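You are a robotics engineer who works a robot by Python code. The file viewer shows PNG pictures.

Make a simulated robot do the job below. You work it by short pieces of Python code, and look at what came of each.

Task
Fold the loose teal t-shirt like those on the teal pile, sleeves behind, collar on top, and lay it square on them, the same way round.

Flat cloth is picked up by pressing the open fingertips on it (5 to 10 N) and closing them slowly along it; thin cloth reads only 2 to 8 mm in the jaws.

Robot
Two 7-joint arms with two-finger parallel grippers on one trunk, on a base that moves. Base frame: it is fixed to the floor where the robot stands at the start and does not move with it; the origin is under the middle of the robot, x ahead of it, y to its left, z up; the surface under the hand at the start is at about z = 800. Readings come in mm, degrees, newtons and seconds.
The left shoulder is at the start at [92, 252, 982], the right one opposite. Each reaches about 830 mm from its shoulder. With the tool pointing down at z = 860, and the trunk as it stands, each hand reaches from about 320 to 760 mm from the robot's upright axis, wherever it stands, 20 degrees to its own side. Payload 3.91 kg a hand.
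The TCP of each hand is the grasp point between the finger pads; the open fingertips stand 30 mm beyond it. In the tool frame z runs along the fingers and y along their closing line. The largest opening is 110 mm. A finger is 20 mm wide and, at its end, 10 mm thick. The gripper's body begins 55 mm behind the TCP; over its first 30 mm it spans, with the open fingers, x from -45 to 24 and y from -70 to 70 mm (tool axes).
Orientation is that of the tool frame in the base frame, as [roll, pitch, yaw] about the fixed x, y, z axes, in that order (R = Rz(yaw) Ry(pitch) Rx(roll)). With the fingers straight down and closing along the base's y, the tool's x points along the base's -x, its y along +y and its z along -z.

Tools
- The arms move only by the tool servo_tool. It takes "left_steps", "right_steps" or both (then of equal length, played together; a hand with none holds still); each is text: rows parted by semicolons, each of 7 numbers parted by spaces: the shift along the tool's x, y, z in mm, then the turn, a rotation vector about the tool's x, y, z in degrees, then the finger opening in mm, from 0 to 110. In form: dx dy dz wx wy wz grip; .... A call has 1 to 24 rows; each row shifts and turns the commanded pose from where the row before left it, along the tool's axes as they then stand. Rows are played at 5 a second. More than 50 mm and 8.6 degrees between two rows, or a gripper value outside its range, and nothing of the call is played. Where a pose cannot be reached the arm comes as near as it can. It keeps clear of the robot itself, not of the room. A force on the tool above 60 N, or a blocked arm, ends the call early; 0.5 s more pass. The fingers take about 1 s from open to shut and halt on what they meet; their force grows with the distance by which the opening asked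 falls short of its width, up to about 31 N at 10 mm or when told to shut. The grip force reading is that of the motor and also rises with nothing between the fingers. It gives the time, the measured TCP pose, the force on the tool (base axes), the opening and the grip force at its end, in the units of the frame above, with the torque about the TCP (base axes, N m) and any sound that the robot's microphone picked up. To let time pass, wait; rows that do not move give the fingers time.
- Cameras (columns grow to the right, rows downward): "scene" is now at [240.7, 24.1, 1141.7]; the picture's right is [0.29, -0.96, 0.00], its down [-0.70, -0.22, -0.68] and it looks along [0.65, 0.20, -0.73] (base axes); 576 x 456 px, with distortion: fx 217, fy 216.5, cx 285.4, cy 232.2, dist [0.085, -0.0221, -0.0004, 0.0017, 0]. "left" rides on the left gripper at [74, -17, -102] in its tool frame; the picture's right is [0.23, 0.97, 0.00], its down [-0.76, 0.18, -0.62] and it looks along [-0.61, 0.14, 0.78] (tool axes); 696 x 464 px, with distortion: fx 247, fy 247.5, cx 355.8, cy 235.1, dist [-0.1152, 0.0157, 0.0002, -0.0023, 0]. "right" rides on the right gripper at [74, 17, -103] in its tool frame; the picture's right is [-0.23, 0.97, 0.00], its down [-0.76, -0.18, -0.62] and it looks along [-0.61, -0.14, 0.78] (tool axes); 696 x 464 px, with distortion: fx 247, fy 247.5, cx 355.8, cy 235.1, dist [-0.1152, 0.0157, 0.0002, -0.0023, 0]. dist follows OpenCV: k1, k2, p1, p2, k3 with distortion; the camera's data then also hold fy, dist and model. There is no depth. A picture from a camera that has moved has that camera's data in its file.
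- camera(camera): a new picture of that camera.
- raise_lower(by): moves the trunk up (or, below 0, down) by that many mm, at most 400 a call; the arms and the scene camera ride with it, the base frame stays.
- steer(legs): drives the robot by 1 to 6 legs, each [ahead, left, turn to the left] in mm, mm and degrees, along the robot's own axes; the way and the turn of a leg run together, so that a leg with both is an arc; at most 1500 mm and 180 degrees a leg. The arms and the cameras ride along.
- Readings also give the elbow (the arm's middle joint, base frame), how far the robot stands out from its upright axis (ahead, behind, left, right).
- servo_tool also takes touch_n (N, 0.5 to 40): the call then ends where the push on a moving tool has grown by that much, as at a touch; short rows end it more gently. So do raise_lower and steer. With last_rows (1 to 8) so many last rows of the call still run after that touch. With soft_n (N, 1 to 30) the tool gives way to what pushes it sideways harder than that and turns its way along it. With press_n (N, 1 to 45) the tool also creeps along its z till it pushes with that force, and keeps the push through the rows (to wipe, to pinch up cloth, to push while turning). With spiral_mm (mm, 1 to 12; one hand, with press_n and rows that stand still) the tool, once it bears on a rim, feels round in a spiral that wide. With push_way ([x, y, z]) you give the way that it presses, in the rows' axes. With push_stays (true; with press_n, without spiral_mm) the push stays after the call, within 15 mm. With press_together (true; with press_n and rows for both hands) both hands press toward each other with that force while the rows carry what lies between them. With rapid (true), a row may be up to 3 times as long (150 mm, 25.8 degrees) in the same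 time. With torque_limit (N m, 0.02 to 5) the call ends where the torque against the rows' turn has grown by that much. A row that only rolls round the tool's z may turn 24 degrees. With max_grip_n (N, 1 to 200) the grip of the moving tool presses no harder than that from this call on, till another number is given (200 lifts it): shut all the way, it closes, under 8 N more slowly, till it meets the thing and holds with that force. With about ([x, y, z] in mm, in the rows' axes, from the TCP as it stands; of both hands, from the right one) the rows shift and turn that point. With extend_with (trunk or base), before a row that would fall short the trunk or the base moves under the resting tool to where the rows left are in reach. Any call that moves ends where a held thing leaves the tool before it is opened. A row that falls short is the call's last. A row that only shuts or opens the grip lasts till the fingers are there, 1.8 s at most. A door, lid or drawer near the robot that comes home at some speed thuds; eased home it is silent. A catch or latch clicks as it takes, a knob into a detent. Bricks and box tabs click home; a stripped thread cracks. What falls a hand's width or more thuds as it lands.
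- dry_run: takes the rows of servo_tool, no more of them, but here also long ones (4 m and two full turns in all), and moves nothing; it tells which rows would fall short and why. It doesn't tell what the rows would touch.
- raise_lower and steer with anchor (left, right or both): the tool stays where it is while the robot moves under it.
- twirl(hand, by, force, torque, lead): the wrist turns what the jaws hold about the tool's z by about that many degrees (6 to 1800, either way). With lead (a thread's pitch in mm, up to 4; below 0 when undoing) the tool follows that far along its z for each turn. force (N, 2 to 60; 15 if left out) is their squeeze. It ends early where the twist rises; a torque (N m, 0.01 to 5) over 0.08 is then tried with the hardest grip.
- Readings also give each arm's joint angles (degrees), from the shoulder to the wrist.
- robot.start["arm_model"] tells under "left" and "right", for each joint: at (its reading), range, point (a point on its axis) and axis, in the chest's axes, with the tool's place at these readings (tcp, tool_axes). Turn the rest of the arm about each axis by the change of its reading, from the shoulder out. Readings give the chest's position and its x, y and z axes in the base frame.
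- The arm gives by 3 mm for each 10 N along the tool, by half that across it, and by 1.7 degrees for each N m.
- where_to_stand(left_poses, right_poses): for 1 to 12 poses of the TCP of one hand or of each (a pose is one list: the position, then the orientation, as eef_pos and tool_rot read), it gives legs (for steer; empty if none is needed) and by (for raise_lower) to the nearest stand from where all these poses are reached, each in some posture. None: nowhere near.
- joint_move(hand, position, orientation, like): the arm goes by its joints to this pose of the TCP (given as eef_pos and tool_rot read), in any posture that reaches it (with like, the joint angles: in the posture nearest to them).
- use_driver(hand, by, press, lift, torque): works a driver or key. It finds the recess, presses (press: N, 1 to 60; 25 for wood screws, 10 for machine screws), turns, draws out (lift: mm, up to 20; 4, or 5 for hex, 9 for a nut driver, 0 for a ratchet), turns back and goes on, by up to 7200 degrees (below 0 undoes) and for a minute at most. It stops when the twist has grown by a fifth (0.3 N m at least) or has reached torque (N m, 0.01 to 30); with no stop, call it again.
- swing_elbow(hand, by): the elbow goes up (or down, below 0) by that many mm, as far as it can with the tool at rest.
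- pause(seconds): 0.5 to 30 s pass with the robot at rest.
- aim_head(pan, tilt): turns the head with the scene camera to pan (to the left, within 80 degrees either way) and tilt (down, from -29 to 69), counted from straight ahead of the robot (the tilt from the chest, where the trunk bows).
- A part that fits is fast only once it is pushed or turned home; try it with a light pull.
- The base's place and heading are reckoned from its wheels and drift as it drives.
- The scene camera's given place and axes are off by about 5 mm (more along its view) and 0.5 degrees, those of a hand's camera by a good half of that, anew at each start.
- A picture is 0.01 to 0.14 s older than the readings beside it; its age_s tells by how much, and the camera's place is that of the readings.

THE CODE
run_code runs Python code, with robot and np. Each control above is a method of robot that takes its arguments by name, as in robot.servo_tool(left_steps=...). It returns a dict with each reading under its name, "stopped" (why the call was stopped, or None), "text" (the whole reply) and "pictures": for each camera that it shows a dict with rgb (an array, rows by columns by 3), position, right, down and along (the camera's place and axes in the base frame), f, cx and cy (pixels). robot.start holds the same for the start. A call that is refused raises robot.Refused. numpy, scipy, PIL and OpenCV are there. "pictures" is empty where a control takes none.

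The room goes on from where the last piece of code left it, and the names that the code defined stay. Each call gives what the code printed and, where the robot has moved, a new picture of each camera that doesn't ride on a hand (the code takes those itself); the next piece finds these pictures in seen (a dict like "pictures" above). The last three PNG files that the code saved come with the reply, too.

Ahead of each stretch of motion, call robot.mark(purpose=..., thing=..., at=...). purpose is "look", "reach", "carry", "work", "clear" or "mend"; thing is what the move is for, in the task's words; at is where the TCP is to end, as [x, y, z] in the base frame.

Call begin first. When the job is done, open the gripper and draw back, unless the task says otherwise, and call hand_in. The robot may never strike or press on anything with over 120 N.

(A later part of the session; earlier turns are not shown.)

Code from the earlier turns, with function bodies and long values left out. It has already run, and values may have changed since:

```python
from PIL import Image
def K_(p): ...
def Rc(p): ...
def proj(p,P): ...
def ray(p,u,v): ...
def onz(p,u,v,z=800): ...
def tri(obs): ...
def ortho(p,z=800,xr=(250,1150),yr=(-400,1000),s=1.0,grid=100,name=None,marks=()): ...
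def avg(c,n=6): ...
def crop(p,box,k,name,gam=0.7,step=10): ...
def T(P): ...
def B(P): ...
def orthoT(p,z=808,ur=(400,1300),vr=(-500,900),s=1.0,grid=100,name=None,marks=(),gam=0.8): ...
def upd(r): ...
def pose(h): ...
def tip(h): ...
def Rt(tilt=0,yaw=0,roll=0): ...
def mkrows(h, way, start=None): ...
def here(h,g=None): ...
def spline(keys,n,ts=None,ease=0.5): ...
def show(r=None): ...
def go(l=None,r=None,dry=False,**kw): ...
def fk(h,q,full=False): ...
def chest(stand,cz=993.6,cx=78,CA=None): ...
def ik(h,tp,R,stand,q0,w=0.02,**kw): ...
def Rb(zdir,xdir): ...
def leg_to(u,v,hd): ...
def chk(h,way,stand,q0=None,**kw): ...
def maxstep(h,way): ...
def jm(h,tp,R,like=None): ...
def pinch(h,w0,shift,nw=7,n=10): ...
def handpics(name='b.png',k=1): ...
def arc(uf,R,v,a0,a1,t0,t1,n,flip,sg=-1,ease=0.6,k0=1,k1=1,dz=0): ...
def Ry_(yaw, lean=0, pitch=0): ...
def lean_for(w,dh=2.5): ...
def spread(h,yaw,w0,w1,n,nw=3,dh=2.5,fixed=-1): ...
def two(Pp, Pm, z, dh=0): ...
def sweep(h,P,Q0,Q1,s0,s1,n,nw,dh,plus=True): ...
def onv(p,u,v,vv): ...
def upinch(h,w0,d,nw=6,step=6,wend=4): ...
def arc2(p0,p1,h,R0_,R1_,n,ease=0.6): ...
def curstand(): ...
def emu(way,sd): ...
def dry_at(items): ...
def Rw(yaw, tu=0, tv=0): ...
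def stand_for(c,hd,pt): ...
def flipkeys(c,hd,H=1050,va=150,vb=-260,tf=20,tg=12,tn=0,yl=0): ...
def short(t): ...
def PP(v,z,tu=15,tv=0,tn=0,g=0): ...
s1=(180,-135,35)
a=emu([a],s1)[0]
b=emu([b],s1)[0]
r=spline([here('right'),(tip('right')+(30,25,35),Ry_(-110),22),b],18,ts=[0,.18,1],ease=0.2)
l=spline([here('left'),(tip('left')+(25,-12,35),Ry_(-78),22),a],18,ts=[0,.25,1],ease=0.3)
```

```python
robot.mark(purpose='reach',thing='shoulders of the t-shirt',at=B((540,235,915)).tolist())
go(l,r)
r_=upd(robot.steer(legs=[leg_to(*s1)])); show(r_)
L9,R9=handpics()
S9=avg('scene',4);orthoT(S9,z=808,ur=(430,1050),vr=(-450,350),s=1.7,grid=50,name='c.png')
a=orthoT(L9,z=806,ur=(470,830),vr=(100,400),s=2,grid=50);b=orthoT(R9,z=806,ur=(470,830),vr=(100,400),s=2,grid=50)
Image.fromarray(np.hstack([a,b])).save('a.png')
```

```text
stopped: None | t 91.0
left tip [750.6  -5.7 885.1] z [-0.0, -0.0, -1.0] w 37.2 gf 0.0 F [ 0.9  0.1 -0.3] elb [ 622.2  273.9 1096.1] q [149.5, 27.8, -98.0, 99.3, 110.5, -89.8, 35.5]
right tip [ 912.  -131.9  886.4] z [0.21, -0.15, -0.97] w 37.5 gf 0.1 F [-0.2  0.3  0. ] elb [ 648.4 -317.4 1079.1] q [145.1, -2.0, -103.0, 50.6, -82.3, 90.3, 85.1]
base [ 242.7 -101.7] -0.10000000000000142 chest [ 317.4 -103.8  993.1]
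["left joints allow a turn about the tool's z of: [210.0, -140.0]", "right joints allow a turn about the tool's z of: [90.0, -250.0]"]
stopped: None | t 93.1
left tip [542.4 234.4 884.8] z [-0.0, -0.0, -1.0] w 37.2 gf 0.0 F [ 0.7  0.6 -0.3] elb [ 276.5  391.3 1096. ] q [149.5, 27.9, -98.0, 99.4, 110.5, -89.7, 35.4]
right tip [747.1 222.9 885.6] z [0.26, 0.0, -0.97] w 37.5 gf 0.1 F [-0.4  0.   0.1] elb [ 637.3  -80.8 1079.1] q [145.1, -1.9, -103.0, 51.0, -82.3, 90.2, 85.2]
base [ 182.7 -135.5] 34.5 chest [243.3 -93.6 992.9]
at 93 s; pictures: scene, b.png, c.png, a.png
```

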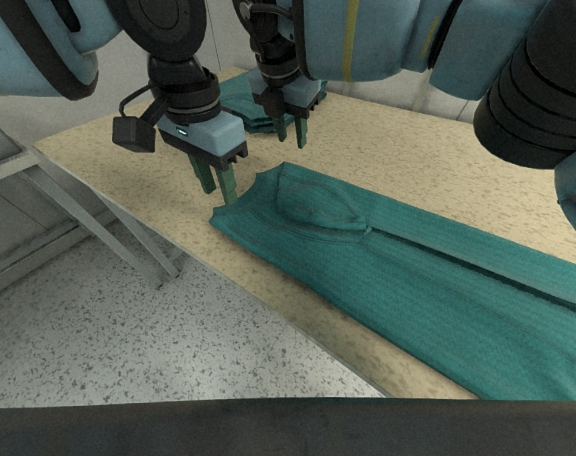

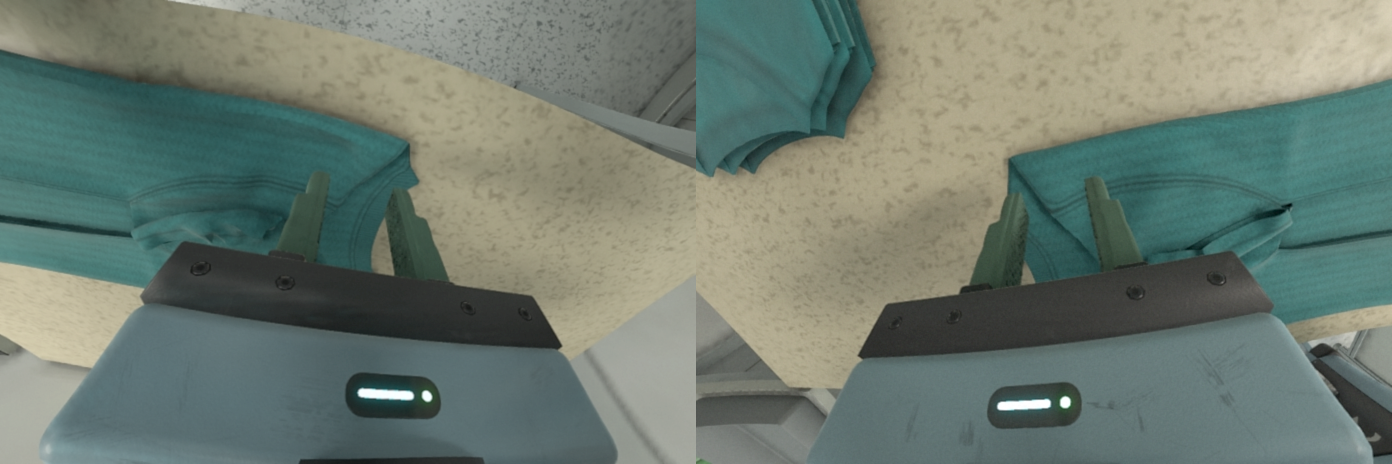

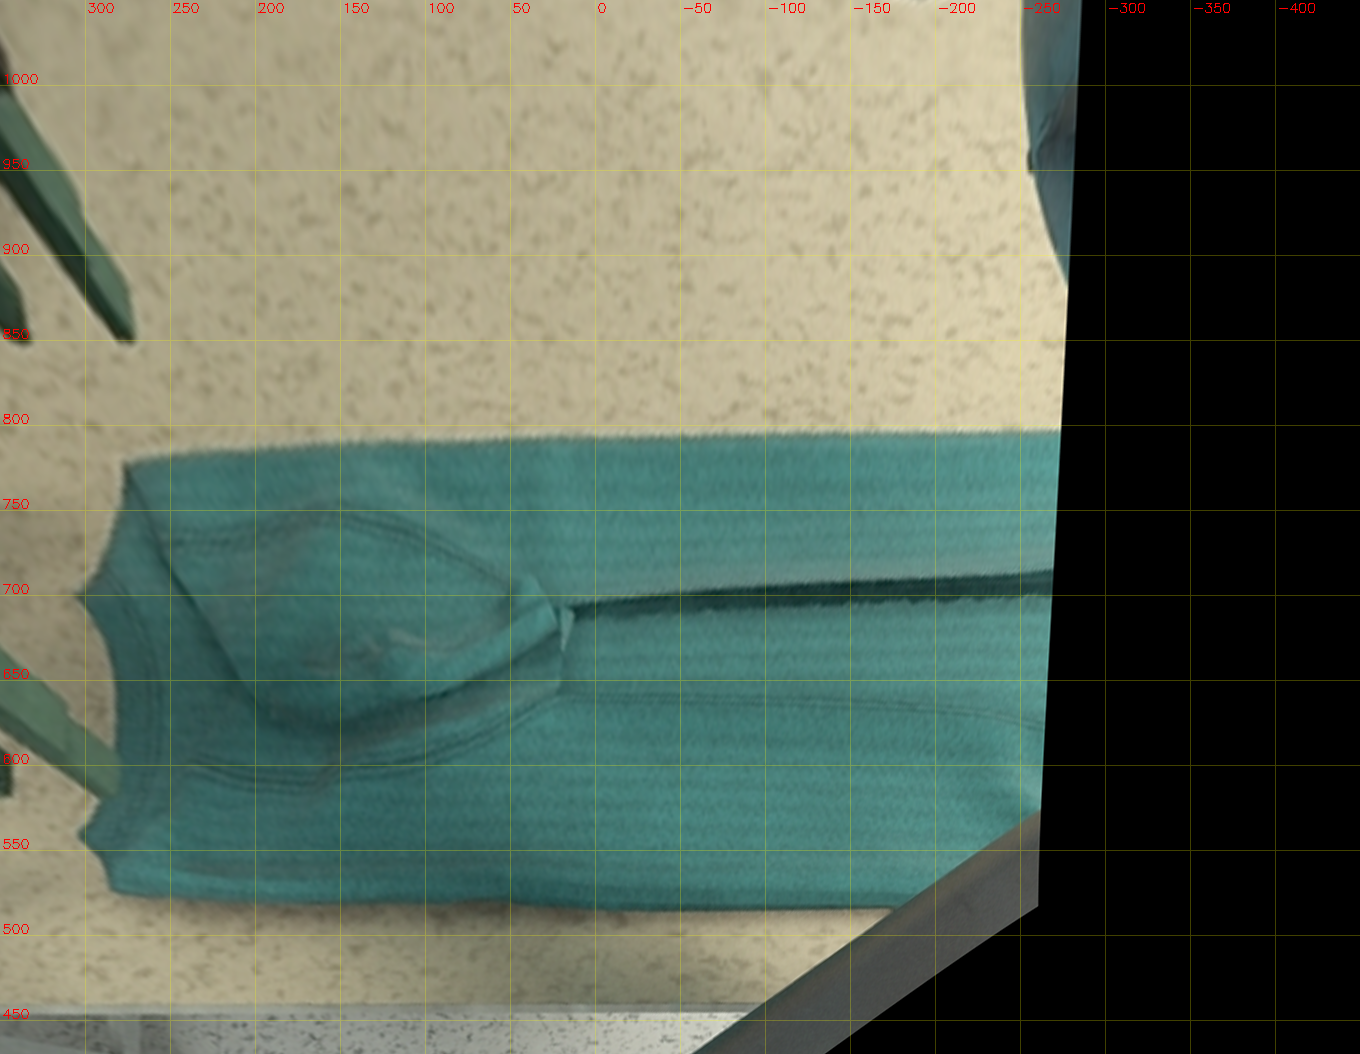

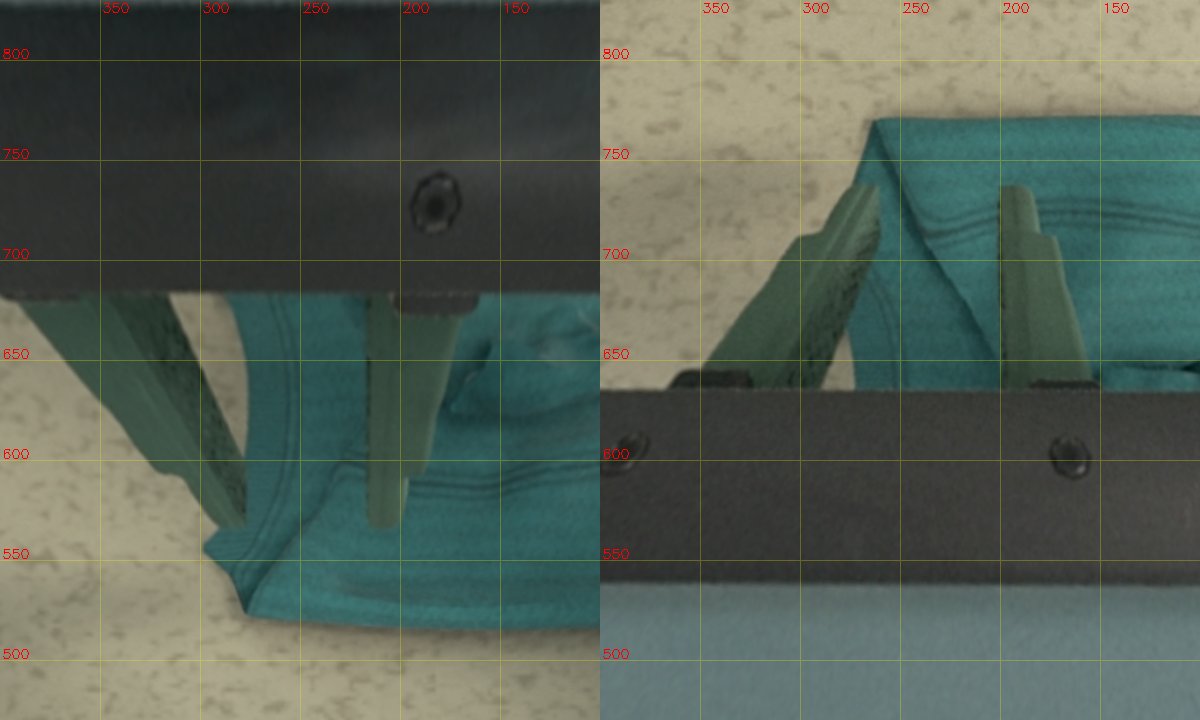

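```python
RLg=Rw(0,0,-3);RRg=Rw(-180,15,-3)
l=spline([here('left',38),((545,252,845),RLg,38),((545,253,813),RLg,38)],7); r=spline([here('right',38),((748,237,845),RRg,38),((747,238,815),RRg,38)],7)
def upinch(h,w0,d,nw=6,step=6,w1=14,wend=6):
    t,R,_=here(h); d=np.asarray(d,float); ws=list(np.linspace(w0,w1,max(2,int(round((w0-w1)/step))+1)))[1:]
    return [(t,R,w0)]*nw+[(t+d*(w0-wend)/2*(w0-w)/(w0-w1),R,w) for w in ws]
x=go(l,r,dry=True)
if 'short' not in x['text']:
    go(l,r)
    go(upinch('left',38,(0,-1,0),8),upinch('right',38,(0,-1,0),8),press_n=7)
    r_=upd(robot.servo_tool(left_steps='0 0 0 0 0 0 0',right_steps='0 0 0 0 0 0 0')); show(r_)
    L3,R3=handpics()
    crop(L3,(230,90,500,290),4,'a.png',step=50);crop(R3,(230,90,500,290),4,'c.png',step=50)
```

```text
every row is in reach
stopped: None | t 94.9
left tip [543.9 253.2 812.6] z [-0.0, -0.05, -1.0] w 37.2 gf 0.0 F [0.7 0.4 0. ] elb [ 272.2  408.4 1055.9] q [142.6, 30.8, -101.6, 100.6, 105.0, -82.9, 33.0]
right tip [746.4 238.7 815.8] z [0.26, -0.05, -0.96] w 37.5 gf 0.1 F [-0.5  0.1  0.2] elb [ 623.1  -51.5 1035.9] q [138.1, -7.4, -106.0, 43.2, -84.9, 87.6, 83.2]
base [ 182.5 -135.5] 34.5 chest [242.8 -93.5 992.2]
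["left joints allow a turn about the tool's z of: [200.0, -150.0]", "right joints allow a turn about the tool's z of: [90.0, -250.0]"]
stopped: None | t 97.8
left tip [544.2 236.5 805.7] z [0.0, -0.06, -1.0] w 11.8 gf 2.9 F [-0.5  1.7  6.5] elb [ 278.8  405.  1052. ] q [141.5, 29.6, -101.1, 101.8, 104.3, -81.9, 35.5]
right tip [748.9 222.6 807.9] z [0.26, -0.05, -0.96] w 14.2 gf 1.2 F [-0.5  2.2  7.5] elb [ 641.4  -70.7 1038.7] q [138.5, -2.8, -106.4, 51.3, -85.7, 86.2, 86.8]
base [ 182.5 -135.5] 34.5 chest [241.9 -93.7 992.4]
["left joints allow a turn about the tool's z of: [210.0, -140.0]", "right joints allow a turn about the tool's z of: [80.0, -250.0]"]
stopped: None | t 102.9
left tip [544.  235.8 805.8] z [0.01, -0.05, -1.0] w 4.0 gf 31.0 F [0.5 0.4 5.8] elb [ 279.5  405.  1052. ] q [141.5, 29.5, -101.1, 101.9, 104.1, -81.9, 35.6]
right tip [749.2 220.8 808.1] z [0.26, -0.05, -0.96] w 4.0 gf 10.7 F [-0.3 -1.5  7.5] elb [ 642.   -71.9 1038.9] q [138.5, -2.8, -106.4, 51.4, -85.7, 86.4, 86.8]
base [ 182.5 -135.5] 34.5 chest [241.9 -94.  992.4]
["left joints allow a turn about the tool's z of: [210.0, -140.0]", "right joints allow a turn about the tool's z of: [80.0, -250.0]"]
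at 103 s; pictures: scene, b.png, a.png, c.png
```

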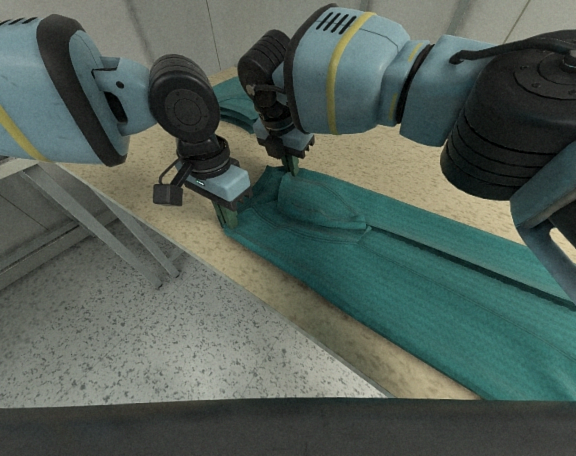

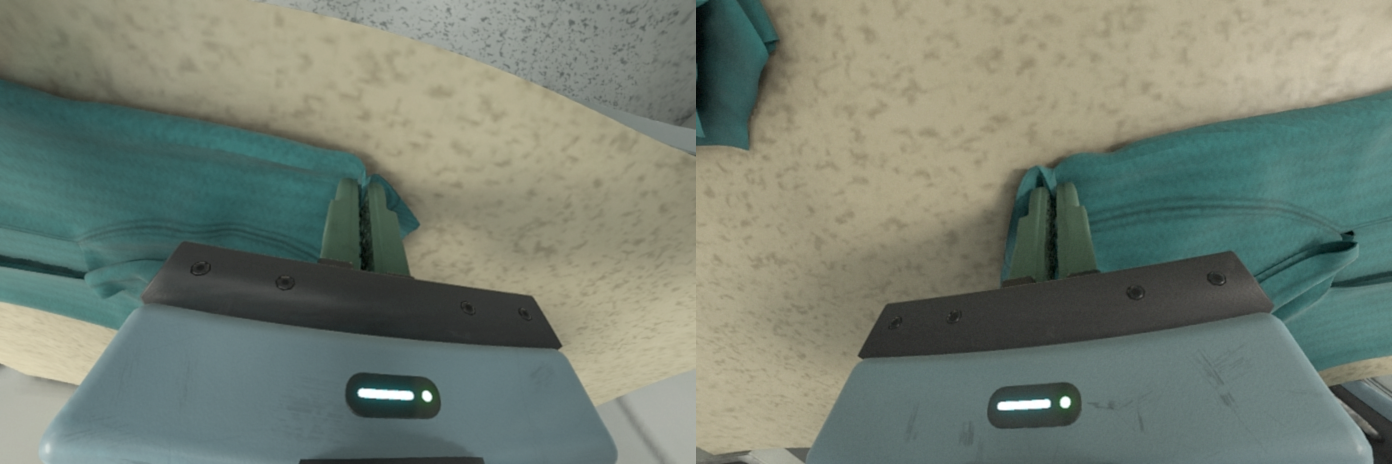

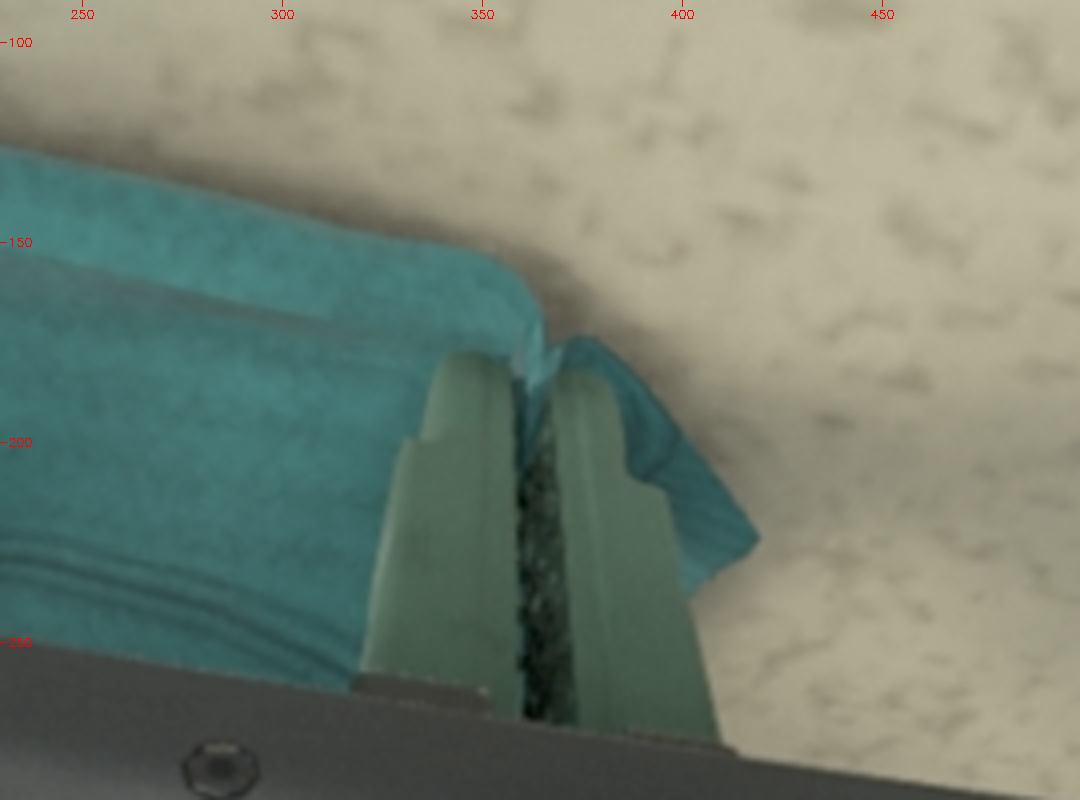

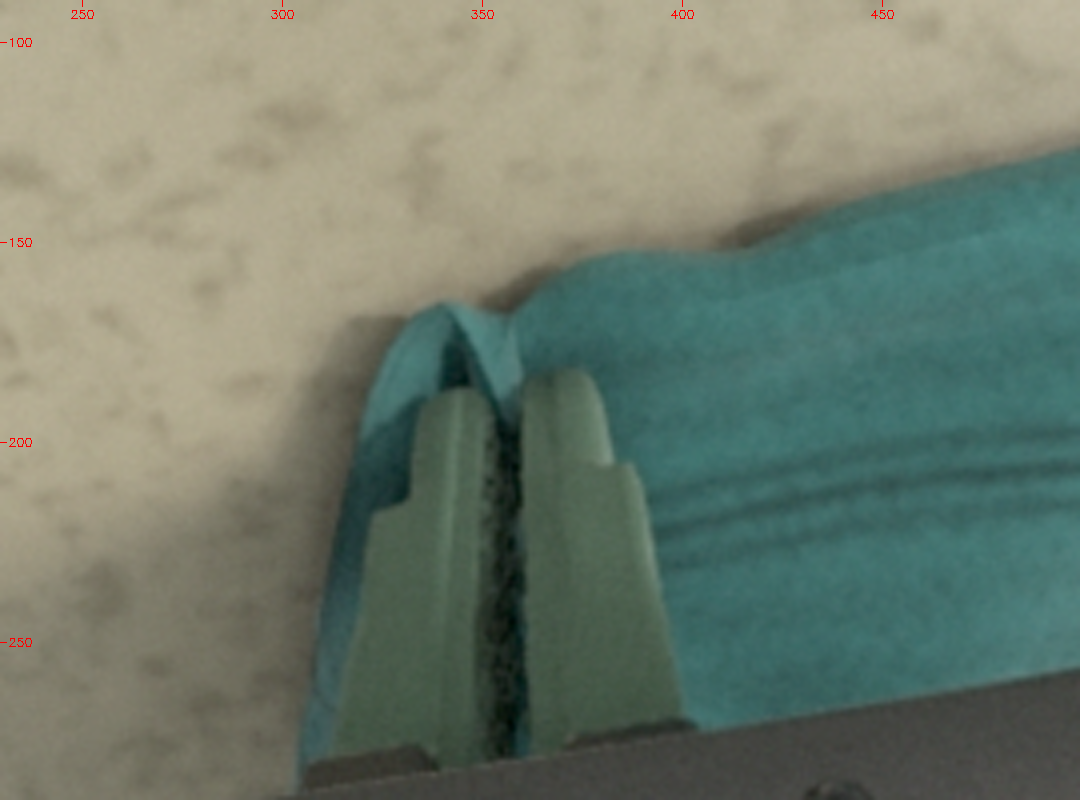

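```python
def PP(v,z,tu=15,tv=0,tn=0,g=0): return (((544,v,z),Rw(0,tn,tv),g),((749,v-15,z+1),Rw(-180,tu,tv),g))
keys=[PP(226,860,15,0),PP(220,930,15,3),PP(218,1005,15,6)]
dn=[PP(140,925,12,18),PP(50,828,8,30)]
go([k[0] for k in keys+dn],[k[1] for k in keys+dn],dry=True)
l=spline([here('left',0)]+[k[0] for k in keys],12,ease=0.8); r=spline([here('right',0)]+[k[1] for k in keys],12,ease=0.8)
x=go(l,r,dry=True)
if 'short' not in x['text']:
    robot.mark(purpose='work',thing='loose teal t-shirt: fold the collar half over the hem half',at=B((544,218,1035)).tolist())
    go(l,r)
    L3,R3=handpics()
    S9=avg('scene',3);orthoT(S9,z=808,ur=(430,1050),vr=(-450,350),s=1.7,grid=50,name='c.png')
    Image.fromarray(((S9['rgb']/255.)**.8*255).astype(np.uint8)).resize((1152,912),Image.LANCZOS).save('a.png')
```

```text
left hand would fall short: row 5 (row 5: the arm would meet the robot's body; short by 19.0 mm and 2.0 degrees; the last pose is in reach with the trunk moved by 50.0 mm; with extend_with the robot looks for a place from which the rows are in reach)
every row is in reach
stopped: None | t 105.8
left tip [ 544.7  218.6 1001.8] z [-0.0, 0.1, -0.99] w 4.0 gf 31.1 F [ 0.8  0.6 -0.5] elb [ 285.6  349.9 1157. ] q [160.3, 20.7, -93.3, 88.8, 116.5, -102.6, 34.5]
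right tip [ 749.3  204.6 1002. ] z [0.26, 0.1, -0.96] w 3.5 gf 8.7 F [-0.4 -0.2 -0.3] elb [ 633.1 -107.8 1130.2] q [154.1, 1.7, -96.4, 49.5, -79.6, 95.9, 81.9]
base [ 182.5 -135.5] 34.5 chest [242.8 -93.3 992.4]
["left joints allow a turn about the tool's z of: [210.0, -140.0]", "right joints allow a turn about the tool's z of: [90.0, -250.0]"]
at 106 s; pictures: scene, b.png, c.png, a.png
```

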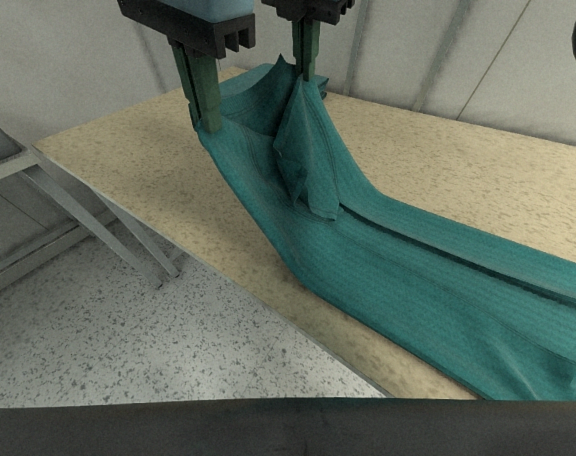

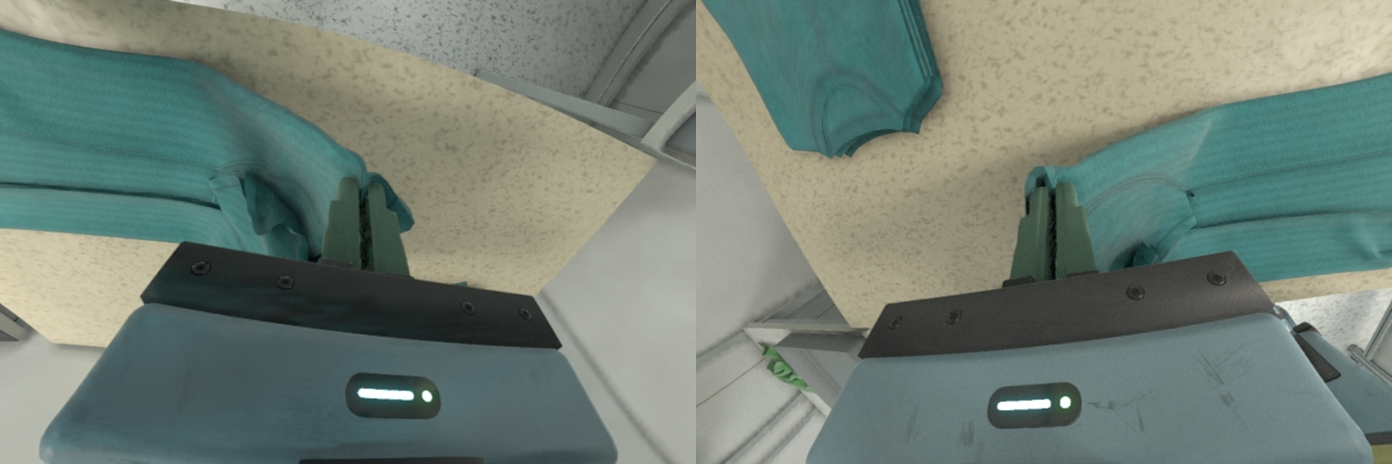

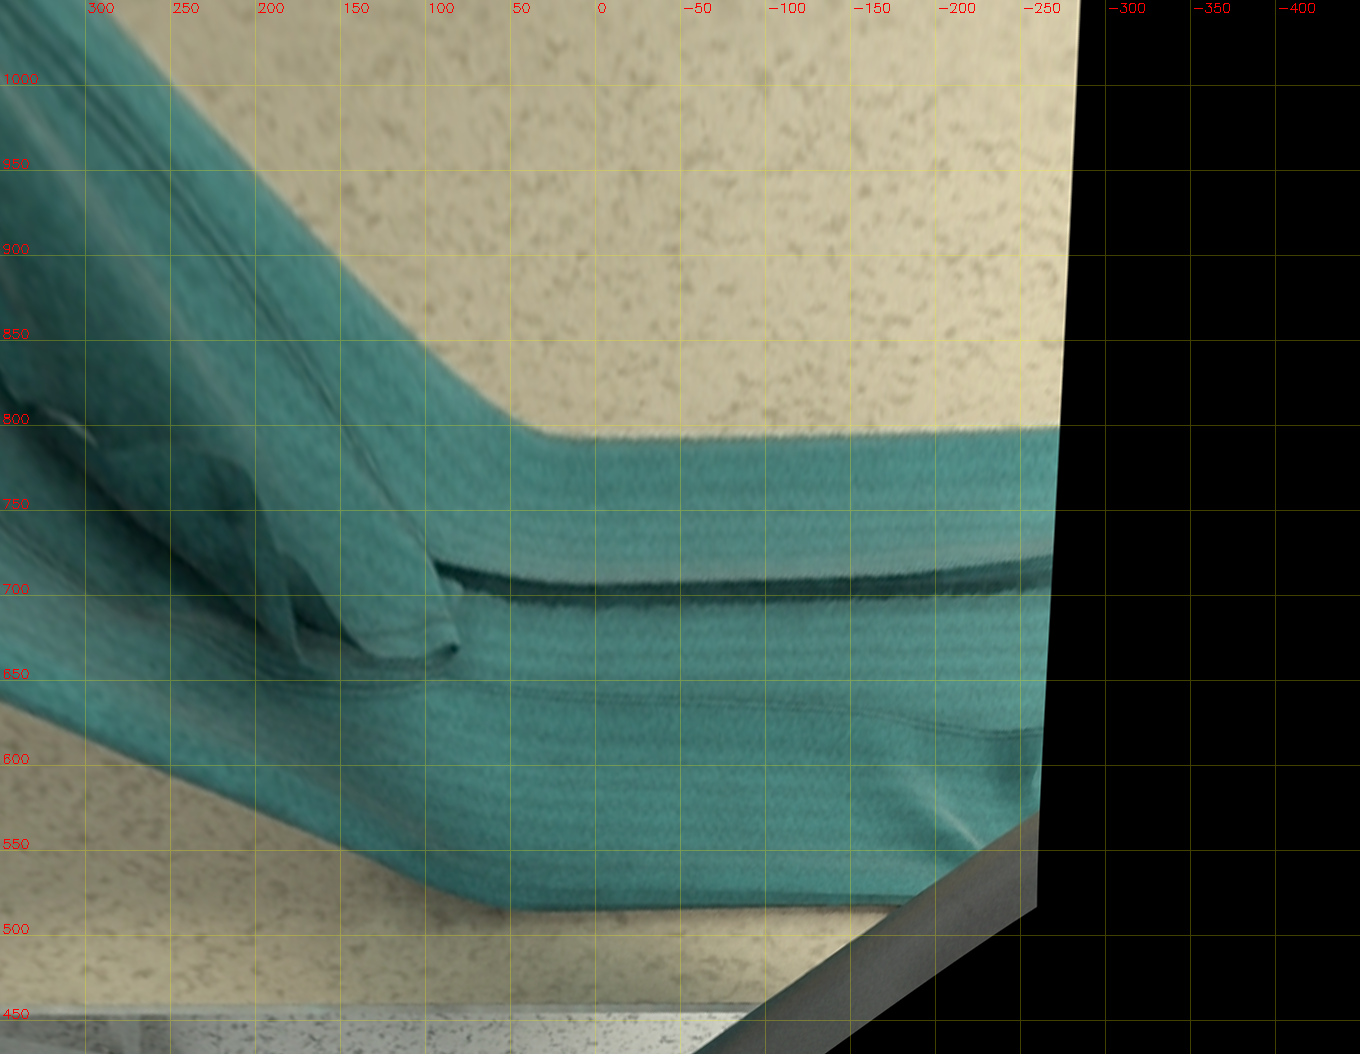

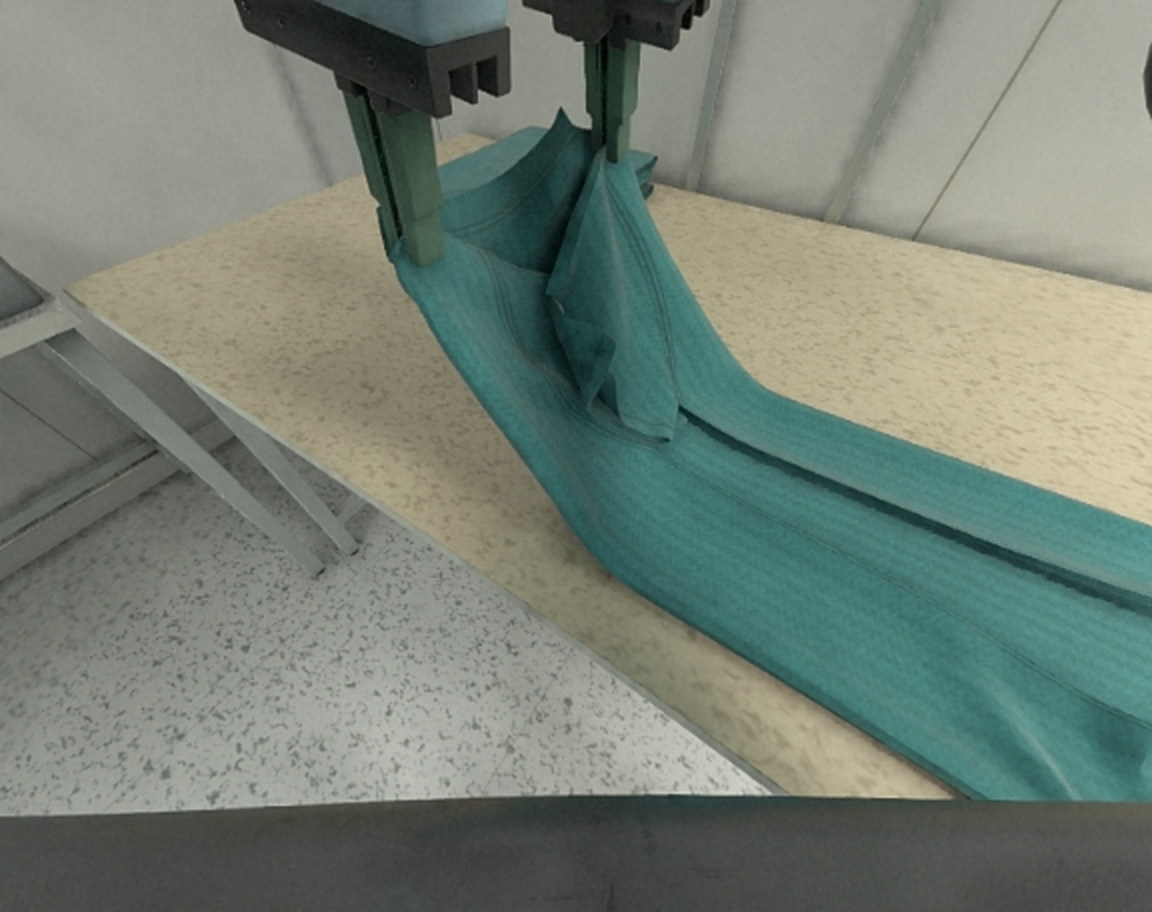

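```python
L10=avg('left',4);R10=avg('right',4)
a=orthoT(L10,z=808,ur=(350,900),vr=(-500,300),s=.85,grid=50);b=orthoT(R10,z=808,ur=(350,900),vr=(-500,300),s=.85,grid=50)
Image.fromarray(np.hstack([a,b])).save('a.png')
orthoT(R10,z=857,ur=(750,1250),vr=(300,750),s=2,grid=50,name='b.png')
orthoT(L10,z=450,ur=(200,700),vr=(-500,400),s=1.2,grid=50,name='c.png')
```

```text
at 106 s; pictures: a.png, b.png, c.png
```

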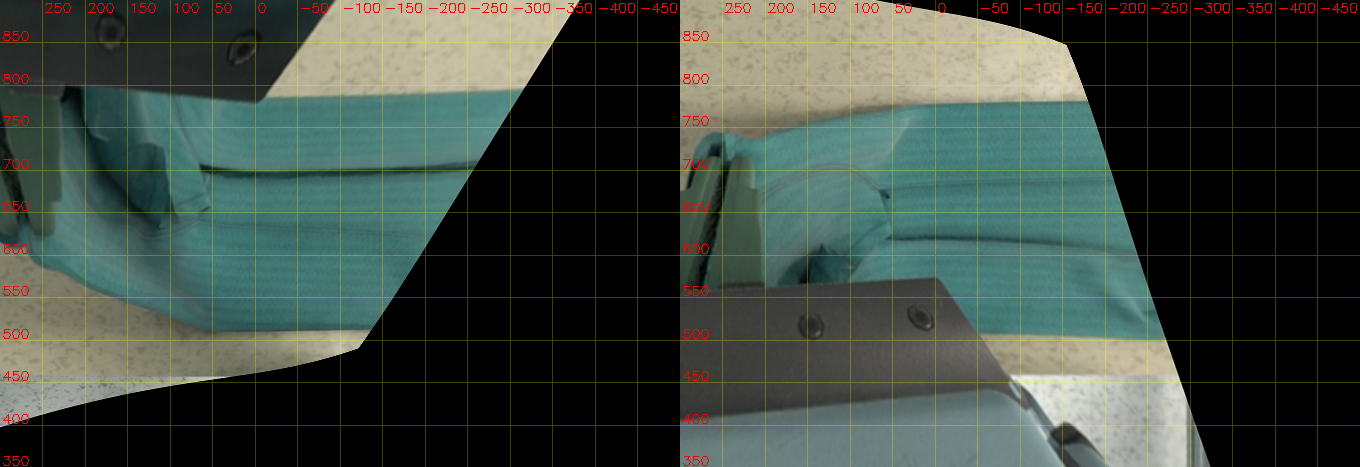

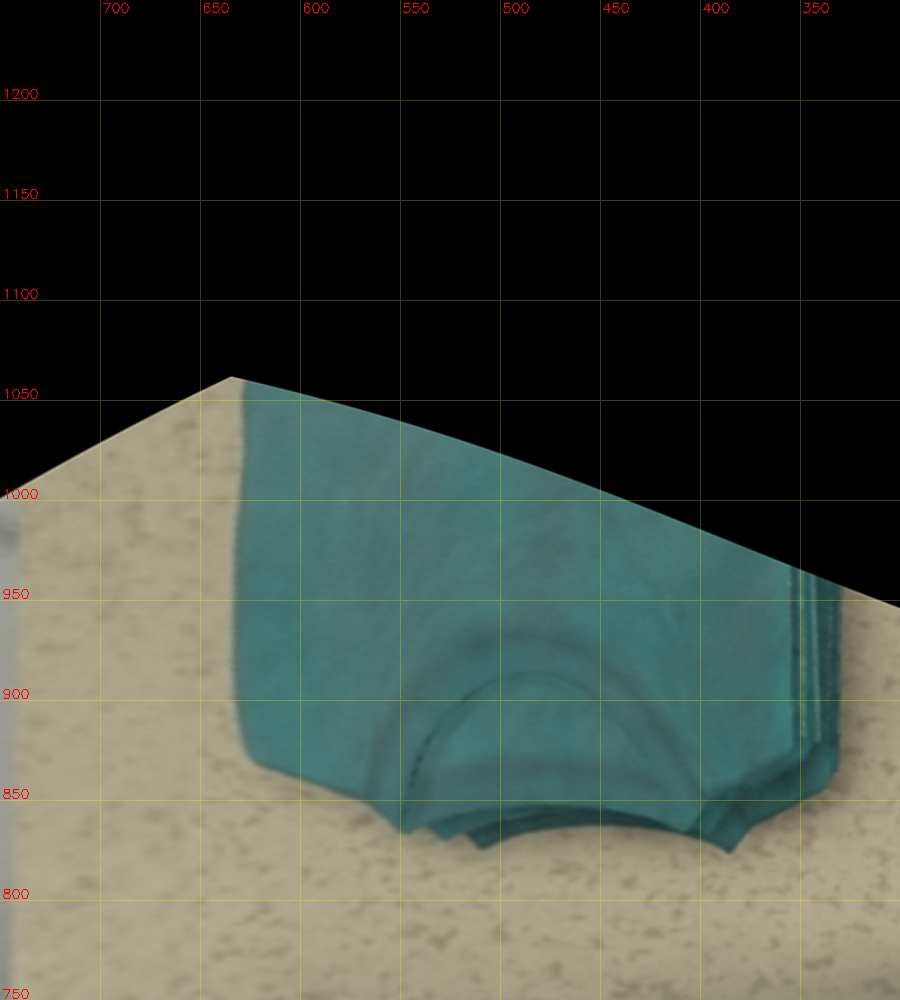

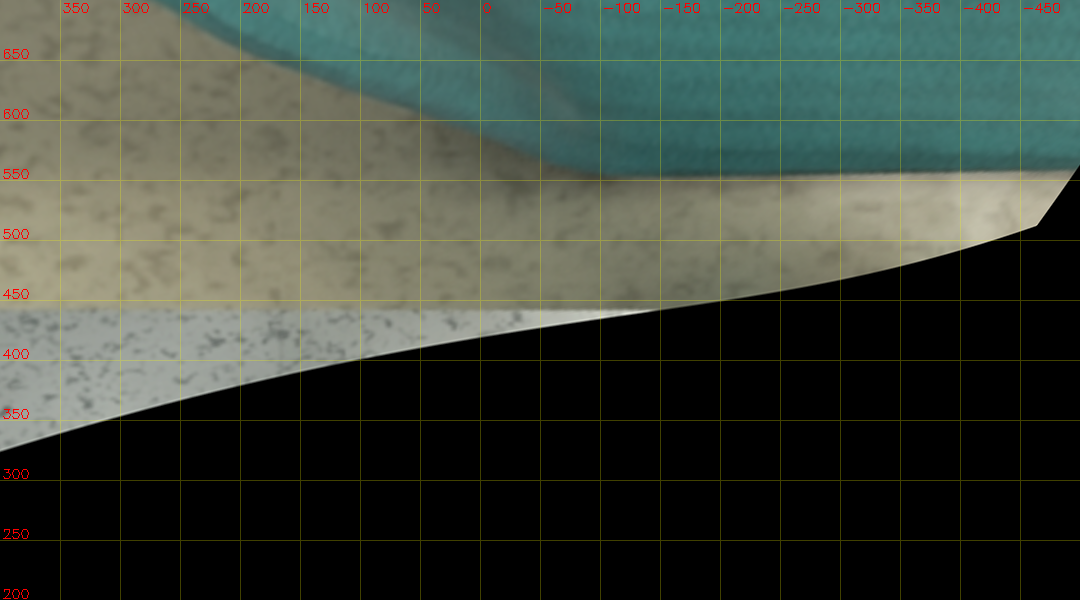

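```python
c=curstand(); lg=leg_to(c[0],c[1]-330,c[2]); print(lg)
robot.mark(purpose='work',thing='loose teal t-shirt: fold the collar half over the hem half',at=B((544,-112,1032)).tolist())
r_=upd(robot.steer(legs=[lg])); show(r_)
L3,R3=handpics()
S9=avg('scene',3);orthoT(S9,z=808,ur=(430,1050),vr=(-500,300),s=1.7,grid=50,name='c.png')
a=orthoT(L3,z=808,ur=(400,900),vr=(-500,100),s=1.1,grid=50);b=orthoT(R3,z=808,ur=(400,900),vr=(-500,100),s=1.1,grid=50)
Image.fromarray(np.hstack([a,b])).save('a.png')
```

```text
[-186.91405818519482, -271.96164224526524, 0.0]
stopped: None | t 109.6
left tip [ 546.1 -112.4 1001.4] z [-0.0, 0.1, -0.99] w 4.0 gf 31.0 F [ 1.   0.8 -0.5] elb [ 287.6   20.7 1157. ] q [160.3, 20.6, -93.3, 88.8, 116.4, -102.6, 34.5]
right tip [ 750.4 -128.5 1001.9] z [0.26, 0.09, -0.96] w 3.2 gf 8.2 F [-0.6  0.2 -0.2] elb [ 630.9 -439.5 1129.9] q [154.1, 1.7, -96.4, 49.6, -79.7, 95.8, 82.0]
base [ 178.1 -462.8] 33.7 chest [ 240.8 -421.4  992.6]
at 110 s; pictures: scene, b.png, c.png, a.png
```

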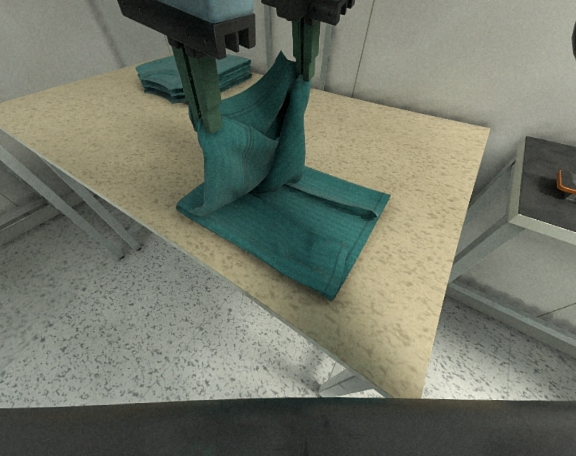

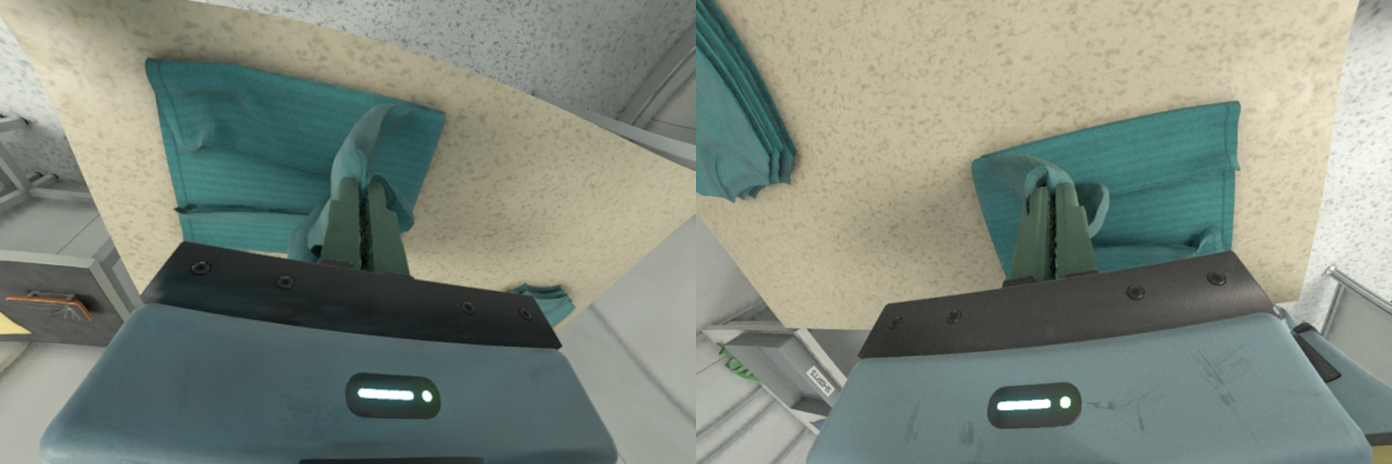

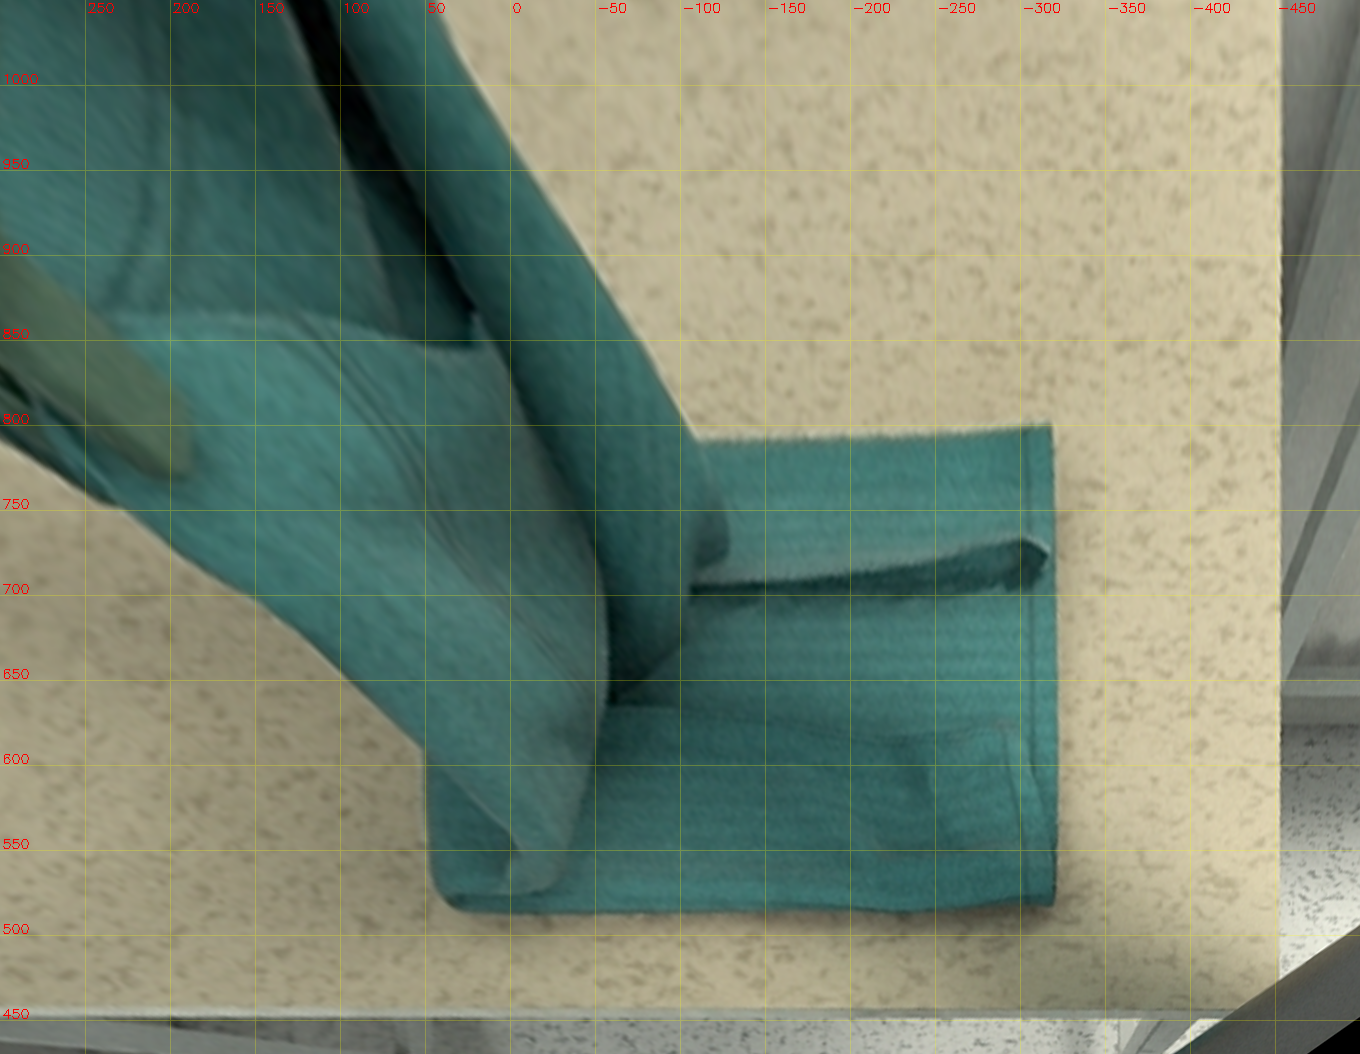

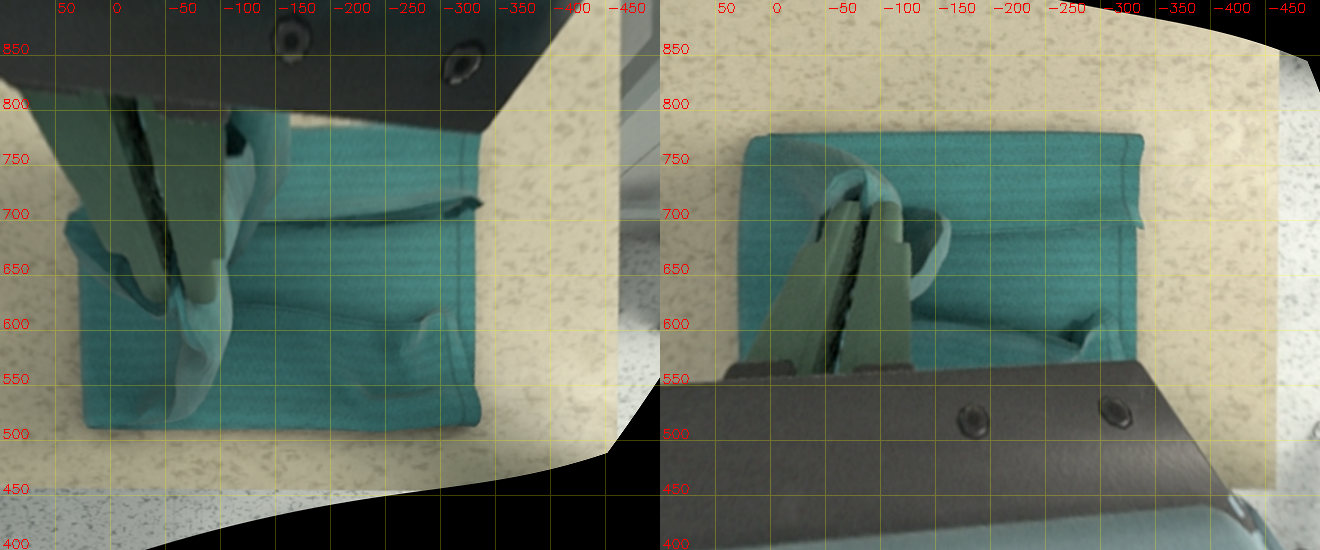

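```python
def PP(v,z,tu=15,tv=0,tn=0,g=0): return (((546,v,z),Rw(0,tn,tv),g),((750,v-15,z+1),Rw(-180,tu,tv),g))
k=PP(-205,920,13,14)
l=spline([here('left',0),k[0]],7,ease=0.7); r=spline([here('right',0),k[1]],7,ease=0.7)
x=go(l,r,dry=True)
c=curstand(); s2=(c[0]-5,c[1]-85,c[2])
print(short(dry_at([(s2,*k),(s2,*PP(-255,870,10,28)),(s2,*PP(-300,828,8,40)),(s2,*PP(-345,812,0,0))])))
```

```text
every row is in reach
every row is in reach
at 110 s; pictures: scene
```

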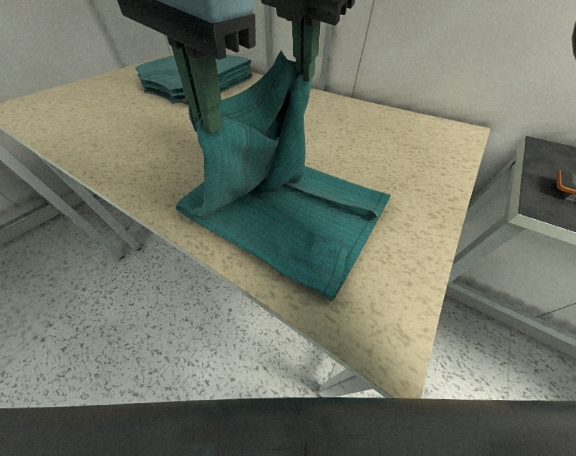

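```python
robot.mark(purpose='work',thing='loose teal t-shirt: fold the collar half over the hem half',at=B((546,-315,853)).tolist())
go(l,r)
r_=upd(robot.steer(legs=[leg_to(*s2)],anchor='both')); show(r_)
ks=[PP(-252,872,10,28),PP(-290,834,8,40)]
l=spline([here('left',0)]+[k[0] for k in ks],8,ease=0.7); r=spline([here('right',0)]+[k[1] for k in ks],8,ease=0.7)
x=go(l,r,dry=True)
if 'short' not in x['text']: go(l,r)
L3,R3=handpics()
S9=avg('scene',3);orthoT(S9,z=815,ur=(430,900),vr=(-500,150),s=2,grid=50,name='c.png')
a=orthoT(L3,z=812,ur=(450,850),vr=(-450,100),s=1.25,grid=50);b=orthoT(R3,z=812,ur=(450,850),vr=(-450,100),s=1.25,grid=50)
Image.fromarray(np.hstack([a,b])).save('a.png')
```

```text
stopped: None | t 111.8
left tip [ 545.9 -205.6  920.5] z [0.0, 0.24, -0.97] w 3.8 gf 31.1 F [ 0.9  0.8 -0.4] elb [ 340.6  -27.9 1151.2] q [158.4, 8.4, -96.8, 99.0, 112.3, -95.1, 53.2]
right tip [ 749.2 -220.2  921.4] z [0.22, 0.24, -0.95] w 3.2 gf 8.6 F [-0.3  0.5 -0.1] elb [ 705.3 -579.4 1094.9] q [149.7, 29.3, -96.2, 92.0, -84.4, 82.1, 98.3]
base [ 178.1 -463.2] 33.7 chest [ 240.7 -421.6  991.4]
["left joints allow a turn about the tool's z of: [230.0, -120.0]", "right joints allow a turn about the tool's z of: [70.0, -270.0]"]
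stopped: None | t 114.2
left tip [ 546.8 -203.2  919.9] z [0.0, 0.24, -0.97] w 3.8 gf 31.1 F [ 0.9  0.7 -0.4] elb [ 304.4  -64.9 1137.9] q [156.8, 18.1, -99.6, 98.3, 108.0, -96.0, 42.9]
right tip [ 749.9 -218.7  920.9] z [0.22, 0.24, -0.95] w 3.2 gf 8.2 F [-0.3  0.3 -0.2] elb [ 677.4 -576.3 1090. ] q [146.9, 14.2, -95.7, 71.6, -84.7, 81.9, 93.0]
base [ 175.3 -545.7] 33.7 chest [ 236.1 -503.6  991.6]
every row is in reach
stopped: None | t 116.3
left tip [ 546.4 -289.8  834.6] z [0.0, 0.64, -0.76] w 3.5 gf 31.3 F [ 0.5  0.7 -0.1] elb [ 394.9 -192.8 1126. ] q [155.5, -9.2, -109.9, 99.2, 99.8, -100.2, 65.7]
right tip [ 750.  -305.1  835.3] z [0.14, 0.64, -0.76] w 3.2 gf 8.2 F [-0.1  0.3 -0.1] elb [ 719.1 -754.2 1005.1] q [133.0, 47.2, -94.1, 109.1, -100.8, 50.6, 104.0]
base [ 175.4 -545.8] 33.7 chest [ 235.9 -504.   991.8]
["left joints allow a turn about the tool's z of: [230.0, -80.0]", "right joints allow a turn about the tool's z of: [70.0, -270.0]"]
at 116 s; pictures: scene, b.png, c.png, a.png
```

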